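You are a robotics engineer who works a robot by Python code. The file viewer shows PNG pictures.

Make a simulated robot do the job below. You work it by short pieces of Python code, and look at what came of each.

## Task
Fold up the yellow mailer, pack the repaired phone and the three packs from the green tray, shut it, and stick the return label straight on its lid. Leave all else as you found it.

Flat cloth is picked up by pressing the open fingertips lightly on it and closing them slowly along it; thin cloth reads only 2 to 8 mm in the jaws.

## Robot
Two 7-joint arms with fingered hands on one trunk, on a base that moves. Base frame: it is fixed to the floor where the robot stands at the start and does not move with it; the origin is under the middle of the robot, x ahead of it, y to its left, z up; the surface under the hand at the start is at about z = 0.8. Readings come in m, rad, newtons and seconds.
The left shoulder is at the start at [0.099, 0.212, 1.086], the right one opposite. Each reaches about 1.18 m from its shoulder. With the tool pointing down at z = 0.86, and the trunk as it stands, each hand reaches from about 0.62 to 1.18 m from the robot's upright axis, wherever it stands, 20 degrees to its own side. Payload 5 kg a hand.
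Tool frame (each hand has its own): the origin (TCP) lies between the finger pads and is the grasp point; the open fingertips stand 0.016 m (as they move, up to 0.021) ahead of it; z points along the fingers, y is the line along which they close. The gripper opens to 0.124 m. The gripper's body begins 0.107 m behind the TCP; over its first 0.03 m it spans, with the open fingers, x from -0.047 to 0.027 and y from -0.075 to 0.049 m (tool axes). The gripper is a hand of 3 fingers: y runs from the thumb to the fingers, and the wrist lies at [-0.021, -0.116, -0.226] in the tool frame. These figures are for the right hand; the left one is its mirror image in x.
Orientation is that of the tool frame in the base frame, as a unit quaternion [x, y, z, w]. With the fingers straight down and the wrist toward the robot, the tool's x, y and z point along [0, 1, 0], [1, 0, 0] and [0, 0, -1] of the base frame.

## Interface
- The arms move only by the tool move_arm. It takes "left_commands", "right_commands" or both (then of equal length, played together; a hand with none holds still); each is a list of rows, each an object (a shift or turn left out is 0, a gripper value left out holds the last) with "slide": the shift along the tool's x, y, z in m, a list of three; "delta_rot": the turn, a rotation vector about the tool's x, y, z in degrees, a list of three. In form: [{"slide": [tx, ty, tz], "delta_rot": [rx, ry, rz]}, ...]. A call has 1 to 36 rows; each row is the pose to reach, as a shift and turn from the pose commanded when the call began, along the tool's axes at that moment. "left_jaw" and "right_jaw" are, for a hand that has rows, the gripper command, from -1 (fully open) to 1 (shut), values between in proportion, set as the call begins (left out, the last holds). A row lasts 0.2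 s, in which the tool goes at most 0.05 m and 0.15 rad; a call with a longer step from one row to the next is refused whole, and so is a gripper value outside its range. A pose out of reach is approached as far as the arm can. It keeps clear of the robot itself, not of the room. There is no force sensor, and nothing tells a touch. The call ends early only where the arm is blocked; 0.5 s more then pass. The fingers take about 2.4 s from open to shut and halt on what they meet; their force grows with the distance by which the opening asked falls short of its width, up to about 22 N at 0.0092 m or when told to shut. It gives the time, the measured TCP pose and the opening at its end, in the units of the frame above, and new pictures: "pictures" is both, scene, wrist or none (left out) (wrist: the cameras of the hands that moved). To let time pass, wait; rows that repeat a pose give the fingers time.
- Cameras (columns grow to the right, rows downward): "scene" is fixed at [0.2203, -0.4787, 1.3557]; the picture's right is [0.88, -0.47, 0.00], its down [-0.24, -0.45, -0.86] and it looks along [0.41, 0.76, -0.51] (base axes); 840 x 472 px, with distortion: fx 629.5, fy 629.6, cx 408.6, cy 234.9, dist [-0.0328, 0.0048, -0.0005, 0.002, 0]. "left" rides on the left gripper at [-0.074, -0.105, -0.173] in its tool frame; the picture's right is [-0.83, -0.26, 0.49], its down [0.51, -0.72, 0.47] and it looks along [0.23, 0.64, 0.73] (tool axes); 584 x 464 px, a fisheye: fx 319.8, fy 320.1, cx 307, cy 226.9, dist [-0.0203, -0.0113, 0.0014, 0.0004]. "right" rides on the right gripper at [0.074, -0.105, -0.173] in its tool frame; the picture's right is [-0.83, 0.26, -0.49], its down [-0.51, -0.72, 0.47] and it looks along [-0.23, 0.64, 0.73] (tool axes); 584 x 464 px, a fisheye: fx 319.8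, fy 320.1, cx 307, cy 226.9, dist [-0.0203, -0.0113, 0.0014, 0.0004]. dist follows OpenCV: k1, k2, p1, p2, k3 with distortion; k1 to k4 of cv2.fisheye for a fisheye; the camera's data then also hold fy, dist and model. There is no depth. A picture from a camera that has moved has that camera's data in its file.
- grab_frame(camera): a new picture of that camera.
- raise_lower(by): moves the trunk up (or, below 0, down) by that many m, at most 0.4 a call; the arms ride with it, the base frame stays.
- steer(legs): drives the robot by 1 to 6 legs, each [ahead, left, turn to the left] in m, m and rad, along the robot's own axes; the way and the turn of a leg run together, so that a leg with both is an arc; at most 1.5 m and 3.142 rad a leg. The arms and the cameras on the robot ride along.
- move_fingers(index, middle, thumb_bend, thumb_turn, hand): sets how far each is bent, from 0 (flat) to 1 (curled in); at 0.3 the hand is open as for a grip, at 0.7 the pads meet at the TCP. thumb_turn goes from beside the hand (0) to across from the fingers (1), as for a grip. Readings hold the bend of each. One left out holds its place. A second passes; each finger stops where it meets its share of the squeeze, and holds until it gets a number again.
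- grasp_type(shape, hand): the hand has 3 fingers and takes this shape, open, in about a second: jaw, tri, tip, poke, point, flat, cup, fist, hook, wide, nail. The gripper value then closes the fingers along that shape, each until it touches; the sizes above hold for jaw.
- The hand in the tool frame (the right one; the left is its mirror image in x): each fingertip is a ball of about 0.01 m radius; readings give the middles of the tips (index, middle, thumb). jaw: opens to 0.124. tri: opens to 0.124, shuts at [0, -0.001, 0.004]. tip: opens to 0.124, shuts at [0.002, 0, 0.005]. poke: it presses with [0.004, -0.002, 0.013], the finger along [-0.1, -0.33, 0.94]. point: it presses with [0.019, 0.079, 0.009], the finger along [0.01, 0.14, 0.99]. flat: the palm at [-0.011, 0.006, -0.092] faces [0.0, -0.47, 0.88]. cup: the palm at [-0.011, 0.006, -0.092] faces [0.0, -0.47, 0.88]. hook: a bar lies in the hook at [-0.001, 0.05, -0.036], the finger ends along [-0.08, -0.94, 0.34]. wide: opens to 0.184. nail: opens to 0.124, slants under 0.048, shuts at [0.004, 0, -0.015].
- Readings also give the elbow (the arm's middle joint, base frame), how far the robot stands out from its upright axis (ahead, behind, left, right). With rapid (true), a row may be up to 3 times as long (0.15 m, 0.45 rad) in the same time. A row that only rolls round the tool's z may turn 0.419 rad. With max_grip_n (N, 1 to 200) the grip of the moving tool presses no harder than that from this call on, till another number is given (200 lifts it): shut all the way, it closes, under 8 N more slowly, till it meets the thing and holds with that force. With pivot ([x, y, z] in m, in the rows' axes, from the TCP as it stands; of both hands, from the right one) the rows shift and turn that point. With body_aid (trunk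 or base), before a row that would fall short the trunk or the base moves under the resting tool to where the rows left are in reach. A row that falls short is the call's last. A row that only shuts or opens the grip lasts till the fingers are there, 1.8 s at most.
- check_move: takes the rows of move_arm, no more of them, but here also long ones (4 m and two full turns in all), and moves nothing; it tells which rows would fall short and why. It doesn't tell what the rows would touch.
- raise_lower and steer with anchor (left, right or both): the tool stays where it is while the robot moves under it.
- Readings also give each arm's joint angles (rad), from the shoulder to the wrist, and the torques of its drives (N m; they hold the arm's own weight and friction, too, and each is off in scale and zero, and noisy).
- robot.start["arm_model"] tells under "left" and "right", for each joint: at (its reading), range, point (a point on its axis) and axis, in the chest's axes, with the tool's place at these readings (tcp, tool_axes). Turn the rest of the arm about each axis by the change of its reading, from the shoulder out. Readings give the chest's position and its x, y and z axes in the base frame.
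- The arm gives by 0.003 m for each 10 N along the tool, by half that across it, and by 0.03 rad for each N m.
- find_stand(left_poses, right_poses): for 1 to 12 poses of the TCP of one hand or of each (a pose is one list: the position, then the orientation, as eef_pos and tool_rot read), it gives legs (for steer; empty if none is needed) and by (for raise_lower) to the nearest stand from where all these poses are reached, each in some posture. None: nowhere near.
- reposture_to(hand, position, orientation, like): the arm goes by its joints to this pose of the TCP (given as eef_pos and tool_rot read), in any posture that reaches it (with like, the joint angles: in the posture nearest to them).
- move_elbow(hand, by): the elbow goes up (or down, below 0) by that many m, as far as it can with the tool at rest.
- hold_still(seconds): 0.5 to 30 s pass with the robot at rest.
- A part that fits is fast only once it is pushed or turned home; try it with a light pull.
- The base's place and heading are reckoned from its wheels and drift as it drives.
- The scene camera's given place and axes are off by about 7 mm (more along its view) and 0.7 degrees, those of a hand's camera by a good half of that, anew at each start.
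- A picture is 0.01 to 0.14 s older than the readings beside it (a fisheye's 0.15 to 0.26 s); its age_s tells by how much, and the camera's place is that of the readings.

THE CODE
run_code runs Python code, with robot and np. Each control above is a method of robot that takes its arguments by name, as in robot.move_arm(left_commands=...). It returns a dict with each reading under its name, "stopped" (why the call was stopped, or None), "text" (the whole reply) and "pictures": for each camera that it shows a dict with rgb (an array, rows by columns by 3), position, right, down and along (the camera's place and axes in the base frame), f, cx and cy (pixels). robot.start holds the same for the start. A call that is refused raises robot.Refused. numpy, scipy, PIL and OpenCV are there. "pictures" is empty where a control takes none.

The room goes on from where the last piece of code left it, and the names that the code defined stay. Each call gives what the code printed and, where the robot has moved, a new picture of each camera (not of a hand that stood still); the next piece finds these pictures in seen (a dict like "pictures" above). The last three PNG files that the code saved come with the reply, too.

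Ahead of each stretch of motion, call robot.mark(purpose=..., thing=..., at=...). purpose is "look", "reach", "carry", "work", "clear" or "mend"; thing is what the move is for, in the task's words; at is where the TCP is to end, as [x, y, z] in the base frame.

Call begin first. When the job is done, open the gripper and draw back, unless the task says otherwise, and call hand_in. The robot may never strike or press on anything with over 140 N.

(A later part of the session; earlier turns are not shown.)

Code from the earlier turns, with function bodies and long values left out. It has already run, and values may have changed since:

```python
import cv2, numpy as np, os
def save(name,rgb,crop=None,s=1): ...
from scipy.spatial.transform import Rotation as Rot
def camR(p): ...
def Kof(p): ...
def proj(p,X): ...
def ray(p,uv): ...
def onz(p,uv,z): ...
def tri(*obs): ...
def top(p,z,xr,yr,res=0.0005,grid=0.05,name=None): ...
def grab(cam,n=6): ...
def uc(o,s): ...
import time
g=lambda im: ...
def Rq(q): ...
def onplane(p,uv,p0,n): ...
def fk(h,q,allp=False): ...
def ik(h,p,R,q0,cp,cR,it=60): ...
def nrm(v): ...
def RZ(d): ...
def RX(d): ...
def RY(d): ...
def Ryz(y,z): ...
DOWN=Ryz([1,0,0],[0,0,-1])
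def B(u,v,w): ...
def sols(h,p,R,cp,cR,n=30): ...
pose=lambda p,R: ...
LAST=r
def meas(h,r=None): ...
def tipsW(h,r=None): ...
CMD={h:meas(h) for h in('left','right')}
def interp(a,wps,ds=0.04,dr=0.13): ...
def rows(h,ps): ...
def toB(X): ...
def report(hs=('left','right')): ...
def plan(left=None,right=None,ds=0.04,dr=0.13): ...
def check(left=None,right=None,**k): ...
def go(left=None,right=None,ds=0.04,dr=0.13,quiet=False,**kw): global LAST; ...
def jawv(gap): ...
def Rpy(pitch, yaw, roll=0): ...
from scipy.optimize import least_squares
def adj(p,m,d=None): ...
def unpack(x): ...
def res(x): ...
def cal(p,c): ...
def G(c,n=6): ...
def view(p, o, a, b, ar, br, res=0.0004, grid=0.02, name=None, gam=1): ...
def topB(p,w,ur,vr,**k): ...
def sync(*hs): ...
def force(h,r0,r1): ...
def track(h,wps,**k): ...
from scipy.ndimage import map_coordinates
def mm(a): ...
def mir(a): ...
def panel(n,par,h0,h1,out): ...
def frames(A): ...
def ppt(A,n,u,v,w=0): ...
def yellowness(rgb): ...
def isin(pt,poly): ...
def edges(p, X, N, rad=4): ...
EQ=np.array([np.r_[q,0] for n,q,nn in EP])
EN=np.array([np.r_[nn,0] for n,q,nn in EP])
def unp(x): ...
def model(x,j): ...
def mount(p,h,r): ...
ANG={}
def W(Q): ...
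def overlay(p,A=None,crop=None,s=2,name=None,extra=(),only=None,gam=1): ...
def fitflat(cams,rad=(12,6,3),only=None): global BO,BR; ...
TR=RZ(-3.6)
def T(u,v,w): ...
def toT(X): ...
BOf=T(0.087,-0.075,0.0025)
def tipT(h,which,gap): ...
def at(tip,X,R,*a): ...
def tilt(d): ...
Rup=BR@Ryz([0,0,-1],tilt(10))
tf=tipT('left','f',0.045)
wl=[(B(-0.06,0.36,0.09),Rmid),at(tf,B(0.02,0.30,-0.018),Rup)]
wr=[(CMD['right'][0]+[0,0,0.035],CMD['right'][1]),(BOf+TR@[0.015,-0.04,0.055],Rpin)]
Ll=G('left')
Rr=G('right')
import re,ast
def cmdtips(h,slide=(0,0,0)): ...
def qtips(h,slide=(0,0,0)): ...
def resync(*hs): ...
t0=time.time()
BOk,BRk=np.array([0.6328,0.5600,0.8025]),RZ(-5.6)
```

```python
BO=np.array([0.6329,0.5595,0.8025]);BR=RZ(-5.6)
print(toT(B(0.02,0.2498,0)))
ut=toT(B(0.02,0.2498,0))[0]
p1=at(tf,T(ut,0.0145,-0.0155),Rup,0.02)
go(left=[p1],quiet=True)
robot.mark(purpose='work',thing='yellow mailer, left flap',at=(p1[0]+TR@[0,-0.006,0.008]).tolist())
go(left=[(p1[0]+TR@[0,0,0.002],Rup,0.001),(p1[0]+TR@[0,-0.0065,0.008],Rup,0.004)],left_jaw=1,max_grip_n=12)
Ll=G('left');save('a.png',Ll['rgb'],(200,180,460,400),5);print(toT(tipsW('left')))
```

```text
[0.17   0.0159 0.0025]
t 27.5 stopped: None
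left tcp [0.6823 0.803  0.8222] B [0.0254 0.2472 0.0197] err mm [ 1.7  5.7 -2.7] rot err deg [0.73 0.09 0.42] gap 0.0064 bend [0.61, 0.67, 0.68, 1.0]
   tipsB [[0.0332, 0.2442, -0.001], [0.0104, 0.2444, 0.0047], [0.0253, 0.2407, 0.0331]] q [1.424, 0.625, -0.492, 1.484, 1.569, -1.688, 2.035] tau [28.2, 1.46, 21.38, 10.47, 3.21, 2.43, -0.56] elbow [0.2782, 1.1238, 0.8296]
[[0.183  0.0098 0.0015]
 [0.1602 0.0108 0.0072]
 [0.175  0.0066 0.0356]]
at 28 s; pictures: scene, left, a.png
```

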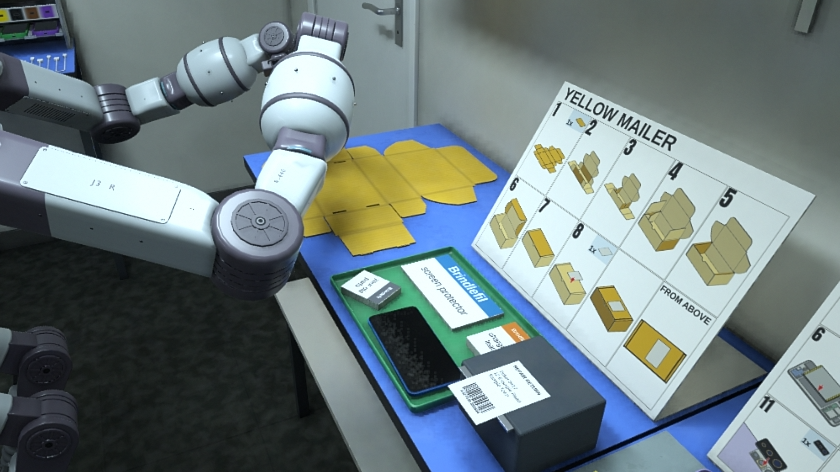

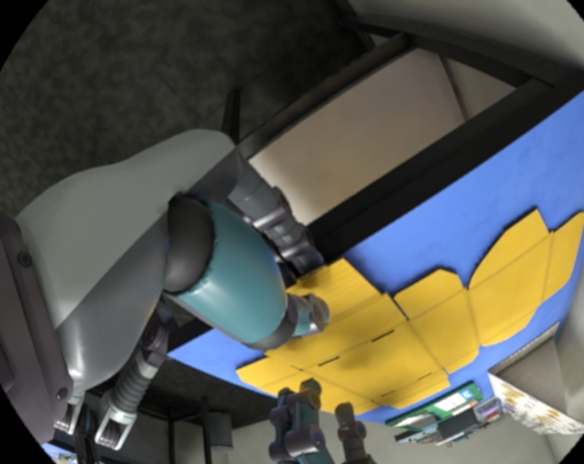

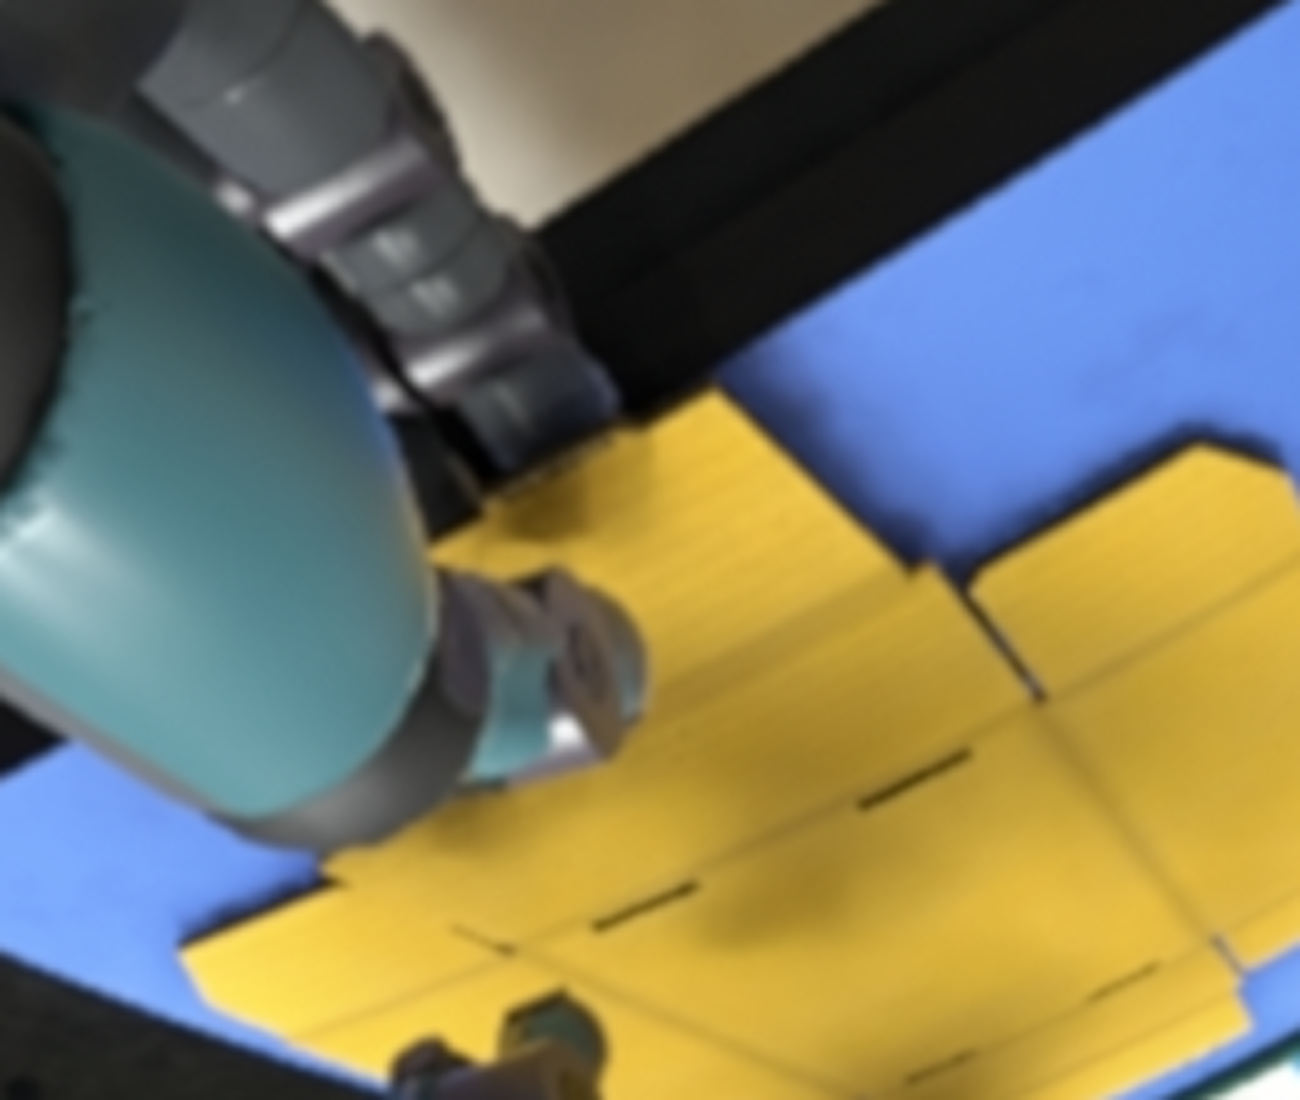

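```python
c=CMD['left'][0]
robot.mark(purpose='mend',thing='yellow mailer, left flap',at=(c+TR@[0,0.003,0.007]).tolist())
go(left=[(c+TR@[0,0.005,0.002],Rup,0.006),(c+TR@[0,0.003,0.007],Rup,0.003)])
Ll=G('left');save('a.png',Ll['rgb'],(200,180,460,400),5);print(toT(tipsW('left')))
```

```text
t 28.6 stopped: None
left tcp [0.6813 0.8    0.8314] B [0.0247 0.2441 0.0289] err mm [ 0.5 -0.3 -0.5] rot err deg [-0.01 -0.02  0.24] gap 0.0 bend [0.7, 0.7, 0.7, 1.0]
   tipsB [[0.0327, 0.2394, 0.0214], [0.0092, 0.2415, 0.0188], [0.0245, 0.2397, 0.0396]] q [1.431, 0.621, -0.487, 1.485, 1.581, -1.693, 2.039] tau [26.12, 9.71, 23.23, 6.29, 0.9, 0.65, -0.17] elbow [0.2794, 1.1267, 0.8316]
[[0.1824 0.0051 0.0239]
 [0.159  0.008  0.0213]
 [0.1742 0.0056 0.0421]]
at 29 s; pictures: scene, left, a.png
```

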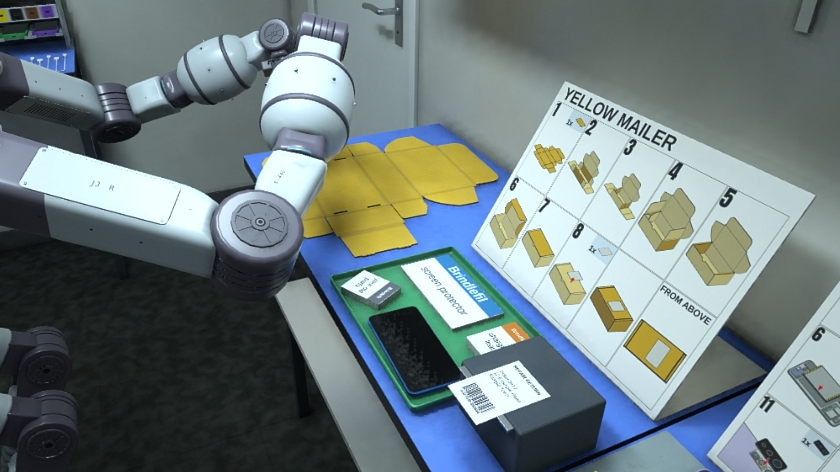

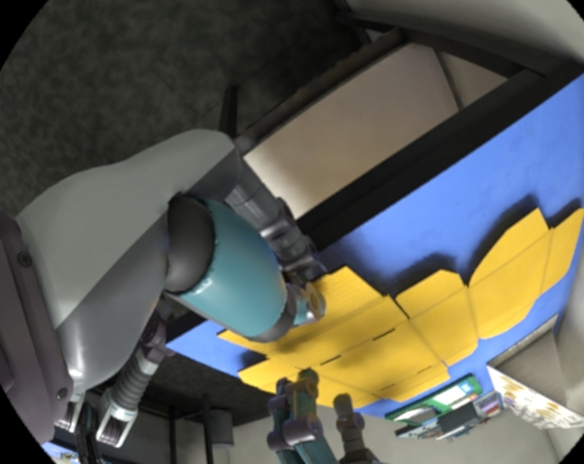

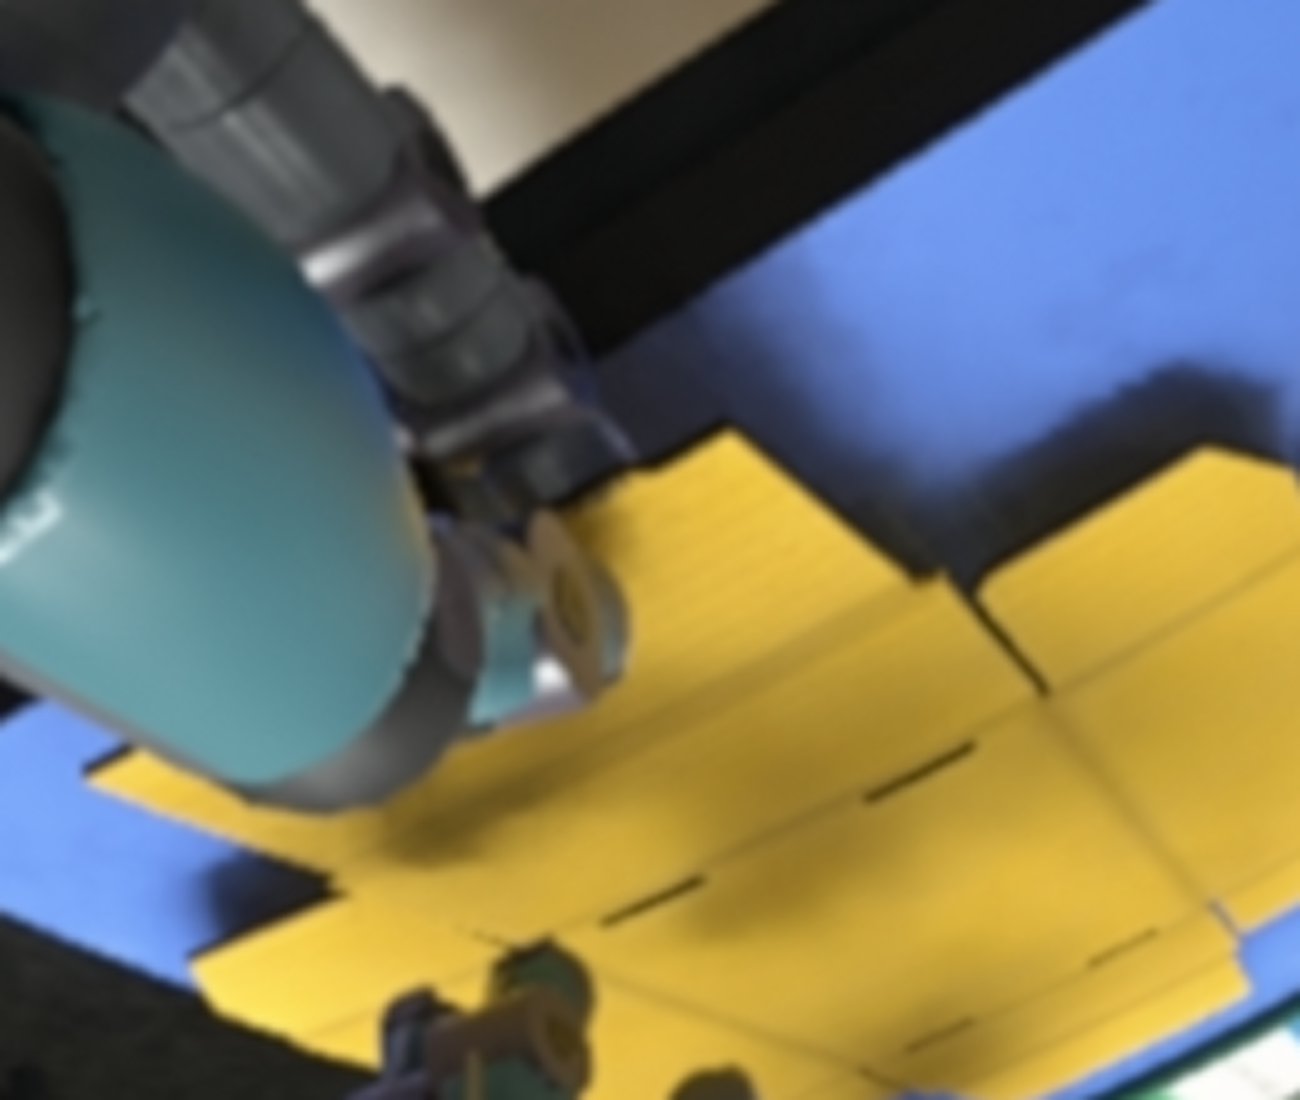

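```python
Rup2=TR@Ryz([0,0,-1],tilt(6))
pf=T(0.087+0.0245,-0.075+0.2445,0.004)
robot.mark(purpose='carry',thing='yellow mailer',at=pf.tolist())
go(left=[(pf+TR@[0.01,-0.03,0.012],Rup2,0.02),(pf,Rup2,0.012)])
BO=BOf.copy();BR=TR.copy()
Ll=G('left');Rr=G('right');fitflat([Ll,Rr]);print(toT(BO))
overlay(Ll,name='a.png');overlay(Rr,name='b.png')
```

```text
t 31.4 stopped: None
left tcp [0.6281 0.963  0.8033] B [-0.0442  0.4011  0.0008] err mm [-0.3 -0.2 -0.7] rot err deg [-0.16 -0.04 -0.22] gap 0.0 bend [0.7, 0.7, 0.7, 1.0]
   tipsB [[-0.036, 0.3962, -0.0064], [-0.0595, 0.3974, -0.0091], [-0.0441, 0.397, 0.0105]] q [1.241, 0.824, -0.314, 1.457, 1.735, -1.726, 1.833] tau [21.89, 17.93, 24.3, 6.15, 0.94, 0.16, -0.26] elbow [0.1913, 1.2044, 0.8356]
fit [0.5889 0.7162 0.8025] -5.092022210872888 [108, 50] 1.0908855207366992
[ 0.0875 -0.0795  0.0025]
at 31 s; pictures: scene, left, a.png, b.png
```

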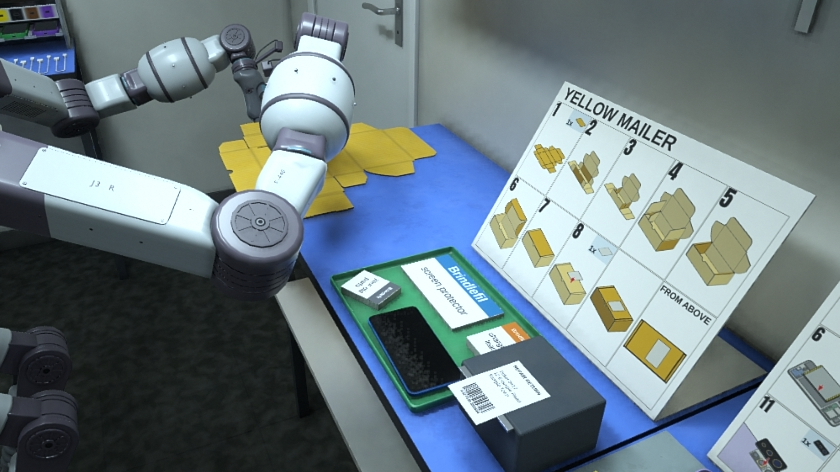

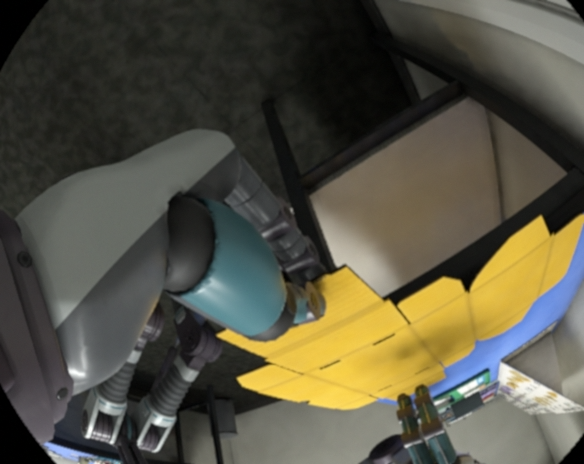

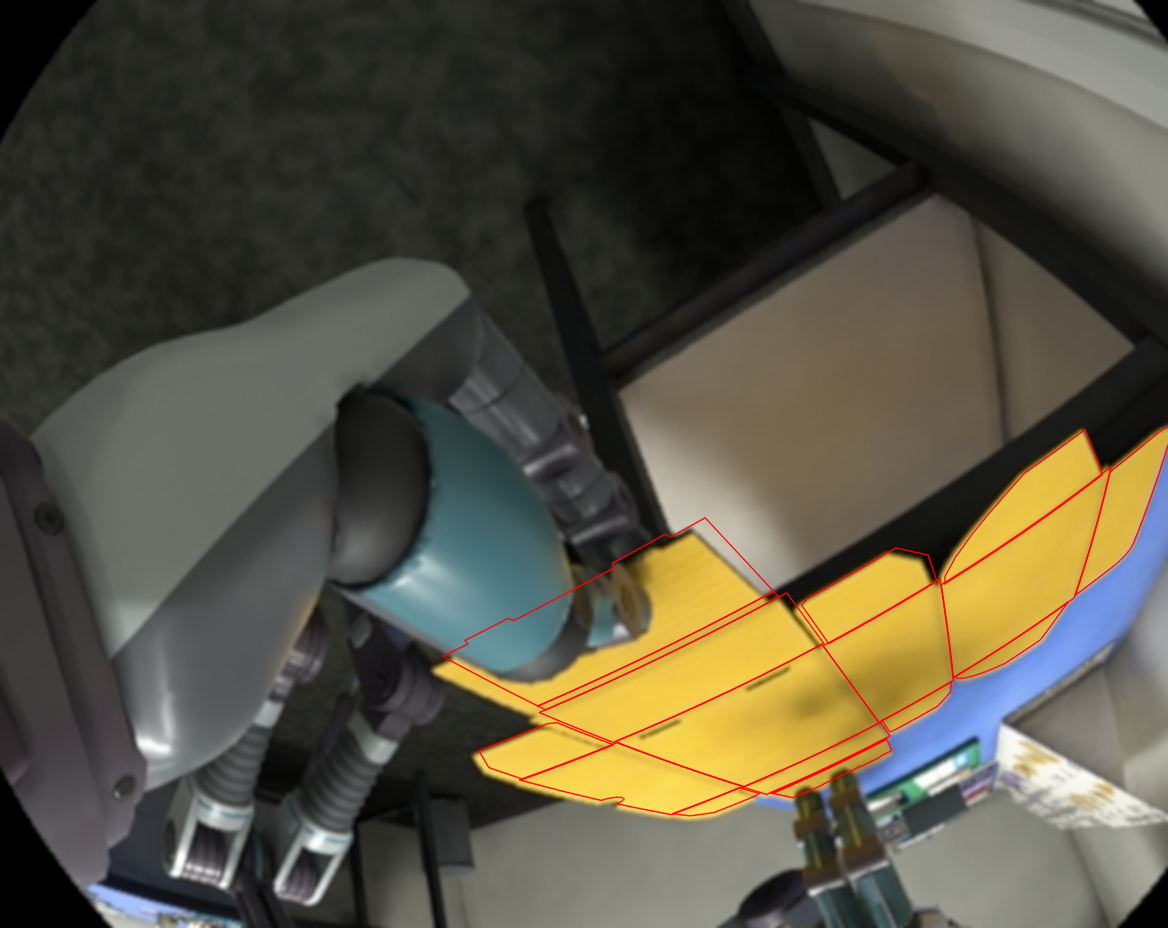

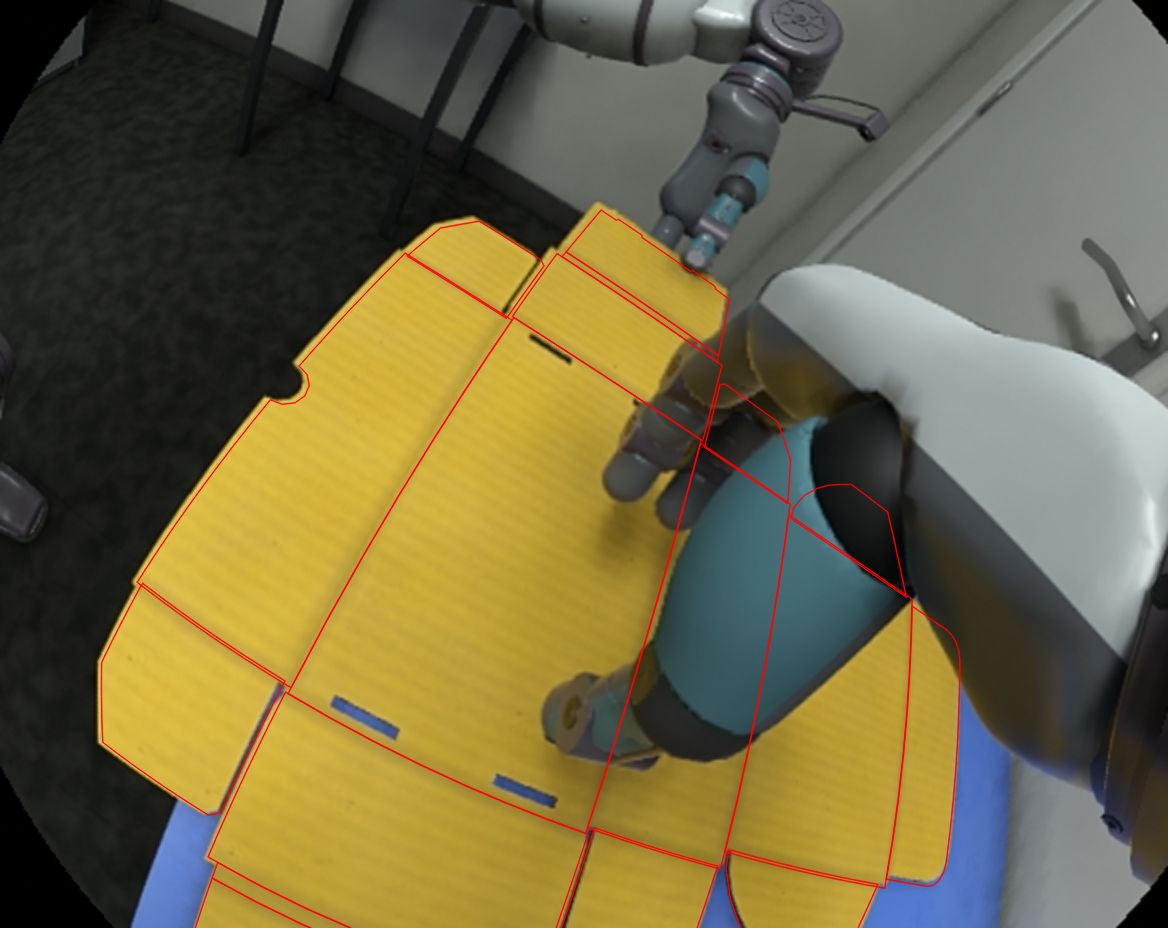

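```python
def edges(p,X,N,rad=4,Tn=None):
    a=proj(p,X);b=proj(p,X+N*0.001)
    Tn=np.cross([0,0,1],N) if Tn is None else Tn
    tt=proj(p,X+Tn*0.001)-a;tt/=np.linalg.norm(tt,axis=1)[:,None]
    n=np.c_[tt[:,1],-tt[:,0]];n*=np.sign(((b-a)*n).sum(1))[:,None]
    Y=p['rgb'][...,0].astype(float);Yn=yellowness(p['rgb']);s=np.arange(-rad-2,rad+2.01,0.25);out=[]
    H,W_=Y.shape
    for i in range(len(X)):
        if not(8<a[i,0]<W_-8 and 8<a[i,1]<H-8): continue
        q=a[i]+s[:,None]*n[i];pr=map_coordinates(Y,q.T[::-1],order=1);yn=map_coordinates(Yn,q.T[::-1],order=1)
        if yn[0]<60 or yn[-1]>12: continue
        g=-np.gradient(pr);k=np.argmax(g)
        if k<6 or k>len(s)-7: continue
        w=np.clip(g[k-5:k+6],0,None)
        if w.sum()<20: continue
        out.append((i,a[i]+n[i]*(s[k-5:k+6]@w/w.sum()),n[i]))
    return out
fitflat([Rr],rad=(6,3));fitflat([Rr,G('scene')],rad=(4,3));print(toT(BO))
Rpin=BR@RX(0.7)@RZ(90)@DOWN
robot.mark(purpose='reach',thing='yellow mailer, base',at=B(0.012,-0.04,0.016).tolist())
r0=LAST
go(right=[(B(0.012,-0.04,0.024),Rpin,0.02),(B(0.012,-0.04,0.009),Rpin,0.005)])
print(force('right',r0,LAST))
```

```text
fit [0.586  0.7168 0.8025] -4.42876504781738 [166] 1.0416876978984078
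fit [0.5857 0.7173 0.8025] -4.394497758988897 [165, 206] 0.9799236993262904
[ 0.0843 -0.0786  0.0025]
t 32.8 stopped: None
right tcp [0.594  0.678  0.8179] B [ 0.0113 -0.0385  0.0154] err mm [-0.6  1.5  6.4] rot err deg [-0.47 -0.07  0.27] gap 0.07 bend [0.48, 0.47, 0.47, 1.0]
   tipsB [[0.0022, 0.0055, 0.0107], [0.0275, 0.0065, 0.0113], [0.011, -0.0846, 0.0111]] q [1.71, 0.536, -0.991, 1.749, 1.477, -1.342, -0.456] tau [33.48, 8.03, 9.38, 1.99, -0.06, -0.1, -0.37] elbow [0.3604, 0.2182, 0.9007]
[  0.9  -0.2 -12.8]
at 33 s; pictures: scene, right
```

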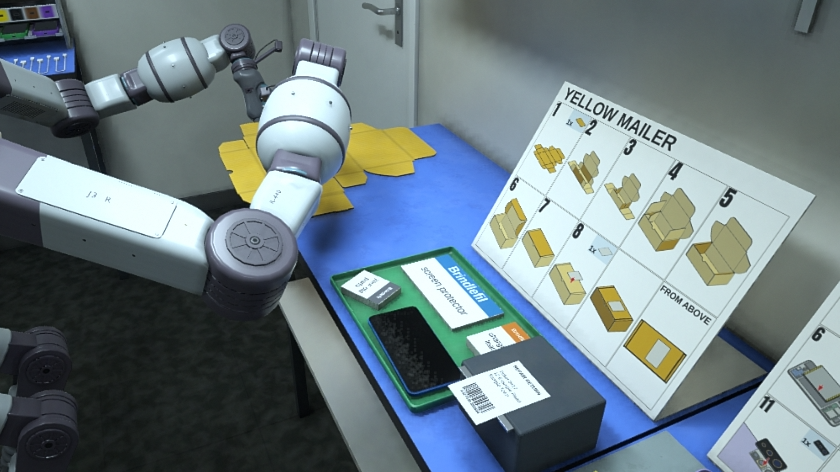

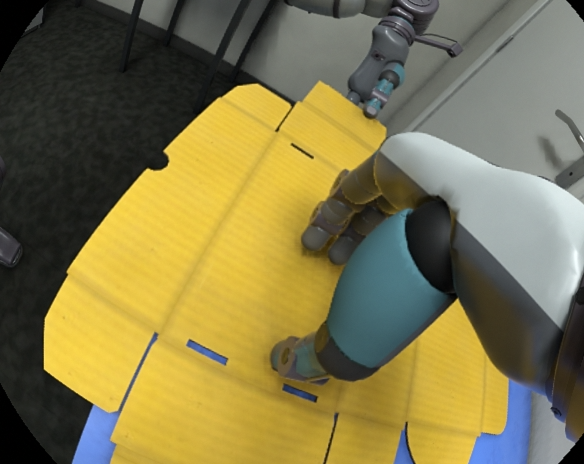

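```python
Rr=G('right');fitflat([Rr],rad=(4,3),only=['front','earFL','earFR','outR','inR','wingR','tuck','earBR']);print(toT(BO))
def pinpose(lean,u,v,press,yaw=90,h='right',ft=None):
    ft=np.array(LAST[h+'_fingertips']) if ft is None else ft
    best=None
    for t in np.arange(-15,15,0.1):
        R=RY(-lean)@RZ(yaw)@RY(t)@DOWN; d=ft@R.T
        e=abs(d[2,2]-d[:2,2].min())
        if best is None or e<best[0]: best=(e,R,d)
    e,R,d=best
    return (B(u-d[2,0],v-d[2,1],0.0108-press-d[2,2]),BR@R)
FTpin=np.array(LAST['right_fingertips'])
tb=toB(tipsW('right'))[2];print(tb)
wr=[pinpose(l,tb[0]-0.0108*np.radians(l),tb[1],0.007,ft=FTpin) for l in(12,24,36)]
print([toB(p+FTpin@R.T) for p,R in wr][-1])
RAD=0.0108
def backpose(th,r=0.049,v=0.095,gap=0.045,roll=None,tau=9,off=0):
    roll=min(th,92) if roll is None else roll
    t=np.radians(th);c=np.array([0.0615,0,-0.001])+r*np.array([np.cos(t),0,np.sin(t)])+(RAD+0.001+off)*np.array([np.sin(t),0,-np.cos(t)]);c[1]=v
    R=BR@RX(tau)@RY(-roll)@Ryz([0,0,-1],[0,-1,0])
    return at(tipT('left','m',gap),W(c),R)
print(backpose(0)[1]@[0,0,1],toB(backpose(0)[0]),toB(backpose(120)[0]))
p0=backpose(0,off=0.012)
wl0=[(CMD['left'][0]+BR@[0.0,0.004,-0.002],CMD['left'][1],0.002),(B(0.126,0.235,toB(p0[0])[2]),p0[1],0.03),(p0[0],p0[1],0.03)]
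wl1=[backpose(t) for t in range(0,121,15)]
track('left',wl0+wl1);track('right',wr)
```

```text
fit [0.5845 0.7164 0.8025] -4.471416675959507 [109] 0.4968947367709652
[ 0.0832 -0.0795  0.0025]
[ 0.0122 -0.0837  0.0111]
[[-0.0049  0.0062  0.0038]
 [ 0.0151  0.0071  0.0192]
 [ 0.0054 -0.0837  0.0038]]
[-0.077  -0.9847 -0.1564] [0.1265 0.0949 0.0196] [0.0147 0.0976 0.0628]
left q [ 1.24  0.83 -0.31  1.45  1.73 -1.73  1.83] err 0.0000 margin 0.28 elbow [0.192 1.205 0.834] wrist [0.621 1.18  0.941]
left q [ 1.51  0.67 -0.45  1.15  1.59 -1.78  1.75] err 0.0000 margin 0.23 elbow [0.29  1.145 0.866] wrist [0.723 1.147 0.96 ]
left q [ 1.46  0.57 -0.5   1.35  1.55 -1.68  1.96] err 0.0000 margin 0.33 elbow [0.3   1.104 0.832] wrist [0.713 1.007 0.96 ]
left q [ 1.48  0.57 -0.49  1.35  1.55 -1.69  1.98] err 0.0000 margin 0.32 elbow [0.302 1.105 0.837] wrist [0.713 1.007 0.972]
left q [ 1.4   0.61 -0.44  1.49  1.51 -1.56  1.83] err 0.0000 margin 0.45 elbow [0.277 1.121 0.822] wrist [0.676 1.011 0.978]
left q [ 1.32  0.63 -0.38  1.6   1.48 -1.41  1.66] err 0.0000 margin 0.59 elbow [0.248 1.134 0.804] wrist [0.639 1.016 0.976]
left q [ 1.22  0.65 -0.31  1.7   1.46 -1.27  1.47] err 0.0000 margin 0.74 elbow [0.217 1.141 0.784] wrist [0.605 1.023 0.963]
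left q [ 1.12  0.64 -0.24  1.76  1.48 -1.14  1.23] err 0.0000 margin 0.75 elbow [0.186 1.141 0.761] wrist [0.575 1.03  0.942]
left q [ 1.02  0.61 -0.16  1.8   1.54 -1.02  0.94] err 0.0000 margin 0.71 elbow [0.157 1.131 0.735] wrist [0.551 1.038 0.914]
left q [ 0.94  0.55 -0.08  1.81  1.65 -0.97  0.6 ] err 0.0000 margin 0.71 elbow [0.133 1.109 0.708] wrist [0.536 1.045 0.881]
left q [ 0.91  0.55 -0.06  1.84  1.67 -0.96  0.56] err 0.0000 margin 0.68 elbow [0.12  1.108 0.703] wrist [0.523 1.047 0.878]
left q [ 0.88  0.56 -0.04  1.87  1.67 -0.96  0.56] err 0.0000 margin 0.65 elbow [0.108 1.112 0.701] wrist [0.51  1.048 0.876]
right q [ 1.67  0.59 -1.01  1.89  1.3  -1.23 -0.45] err 0.0000 margin 0.62 elbow [0.342 0.197 0.893] wrist [0.556 0.558 1.033]
right q [ 1.63  0.64 -1.02  2.02  1.1  -1.13 -0.44] err 0.0000 margin 0.49 elbow [0.324 0.178 0.884] wrist [0.508 0.557 1.021]
right q [ 1.57  0.68 -1.04  2.13  0.87 -1.04 -0.44] err 0.0000 margin 0.38 elbow [0.303 0.163 0.87 ] wrist [0.463 0.555 1.   ]
at 33 s; pictures: none, as the robot has not moved
```

```python
p0=backpose(0,off=0.012,v=0.097)
wl0=[(CMD['left'][0]+BR@[0.0,0.004,-0.002],CMD['left'][1],0.002),(B(0.126,0.235,toB(p0[0])[2]),p0[1],0.03),(p0[0],p0[1],0.03)]
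robot.mark(purpose='reach',thing='yellow mailer, back wall',at=p0[0].tolist())
rpin0=LAST
go(left=wl0,right=wr,left_jaw=jawv(0.045),dr=0.07)
print(force('right',rpin0,LAST))
Ll=G('left');Rr=G('right');fitflat([Rr],rad=(4,3),only=['front','earFL','earFR','outR','inR','wingR','tuck','earBR']);print(toT(BO))
overlay(Ll,name='a.png');overlay(Rr,name='b.png')
```

```text
t 36.6 stopped: None
left tcp [0.7158 0.8034 0.8096] B [0.1241 0.0969 0.0071] err mm [-2.4  0.2 -0.5] rot err deg [-0.07 -0.05 -0.01] gap 0.044 bend [0.55, 0.55, 0.57, 1.0]
   tipsB [[0.1331, 0.0967, -0.0259], [0.1084, 0.0973, -0.0267], [0.1229, 0.0889, 0.0387]] q [1.457, 0.572, -0.494, 1.347, 1.546, -1.677, 1.958] tau [27.6, 9.01, 22.82, 6.46, 0.98, 0.58, -0.23] elbow [0.2978, 1.1023, 0.8319]
right tcp [0.5803 0.6778 0.8215] B [-0.0012 -0.0388  0.019 ] err mm [-2.6 -0.6  8.7] rot err deg [-0.61 -0.46 -0.18] gap 0.0701 bend [0.47, 0.48, 0.47, 1.0]
   tipsB [[-0.0065, 0.0061, 0.013], [0.0124, 0.0058, 0.0266], [0.0041, -0.085, 0.0147]] q [1.567, 0.667, -1.021, 2.136, 0.867, -1.065, -0.436] tau [24.88, 8.36, 6.64, 1.52, 1.27, -0.27, 0.05] elbow [0.3037, 0.1663, 0.8698]
[-1.5  3.  -8.5]
fit [0.5864 0.7171 0.8025] -4.139104511723014 [102] 1.0630721486150845
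[ 0.085  -0.0787  0.0025]
at 37 s; pictures: scene, right, left, a.png, b.png
```

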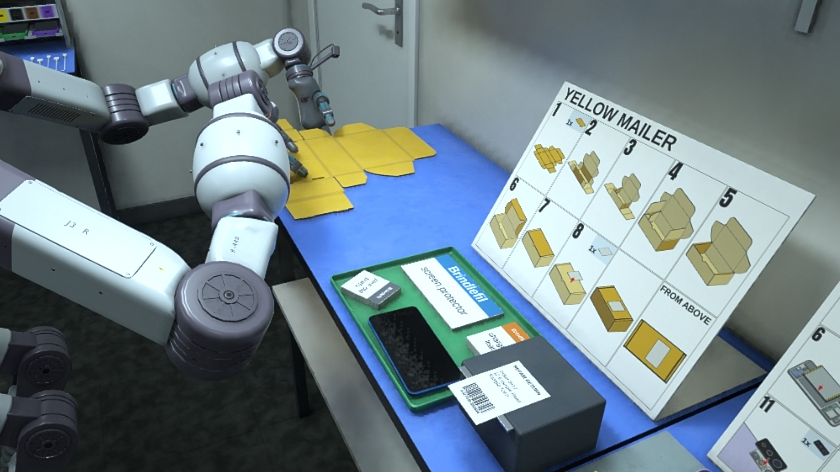

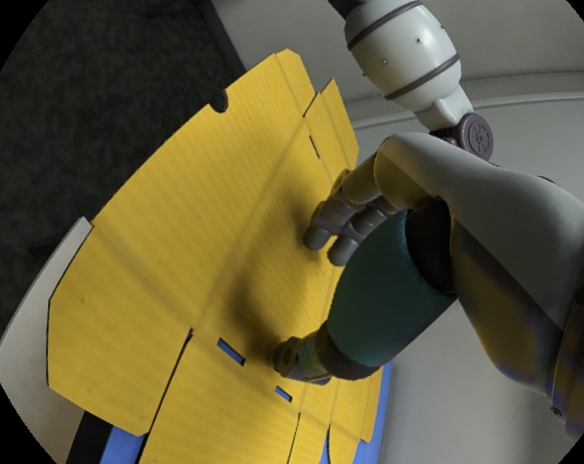

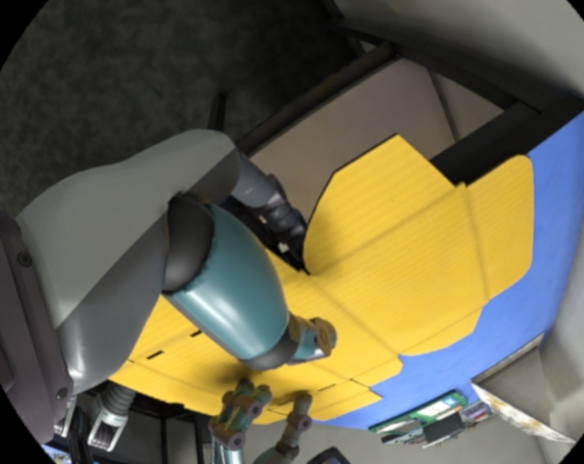

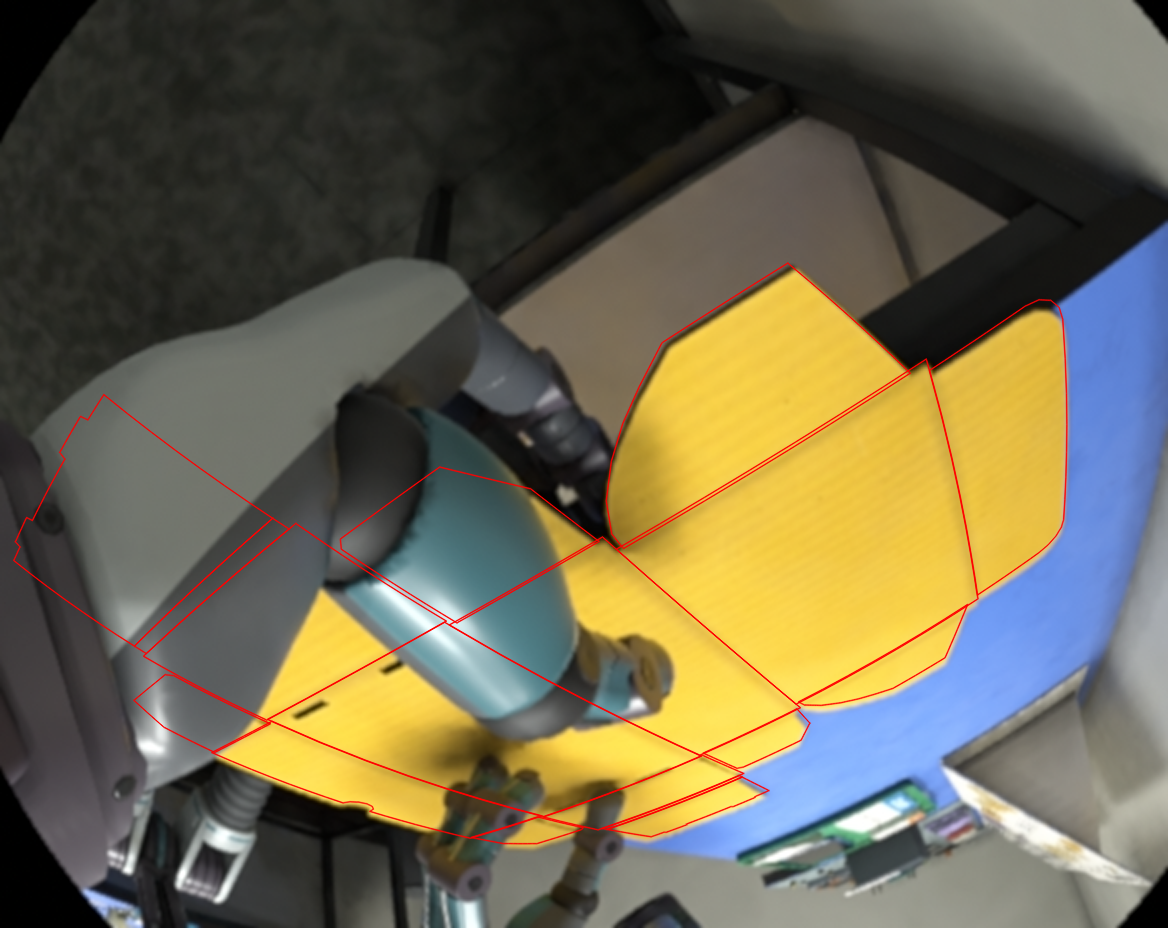

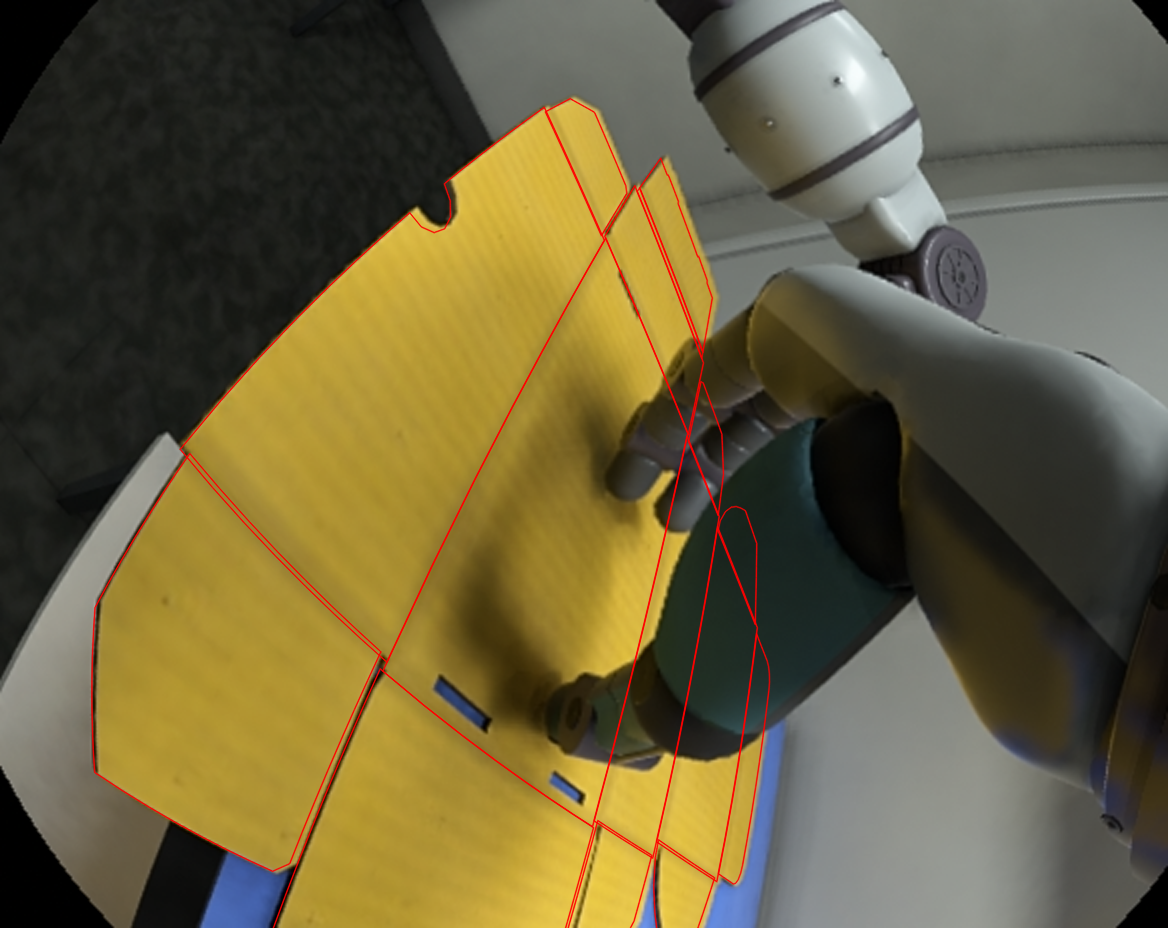

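```python
BO=np.array([0.5855,0.7168,0.8025]);BR=RZ(-4.35)
robot.mark(purpose='work',thing='yellow mailer, back wall',at=backpose(120,v=0.09)[0].tolist())
r0=LAST
go(left=[backpose(0,v=0.097),backpose(10,v=0.097),backpose(20,v=0.095)]+[backpose(t,v=0.09) for t in(30,40,50,60)],ds=0.008,dr=0.1)
print(force('left',r0,LAST))
Ll=G('left');Rr=G('right');Ss=G('scene')
ANG['back']=60
overlay(Ll,name='a.png');overlay(Rr,name='b.png');overlay(Ss,crop=(180,0,480,240),s=4,name='c.png')
```

```text
t 39.8 stopped: None
left tcp [0.6695 0.802  0.8699] B [0.0773 0.0913 0.0674] err mm [0.9 1.  1.6] rot err deg [0.25 0.06 0.03] gap 0.0451 bend [0.56, 0.56, 0.55, 1.0]
   tipsB [[0.1087, 0.087, 0.0573], [0.0979, 0.0905, 0.0374], [0.0476, 0.0849, 0.0823]] q [1.126, 0.646, -0.248, 1.766, 1.471, -1.129, 1.243] tau [21.56, 12.88, 23.92, 8.73, 1.52, 1.93, -0.35] elbow [0.186, 1.1398, 0.764]
[-2.5  3.5  0.5]
at 40 s; pictures: scene, left, a.png, b.png, c.png
```

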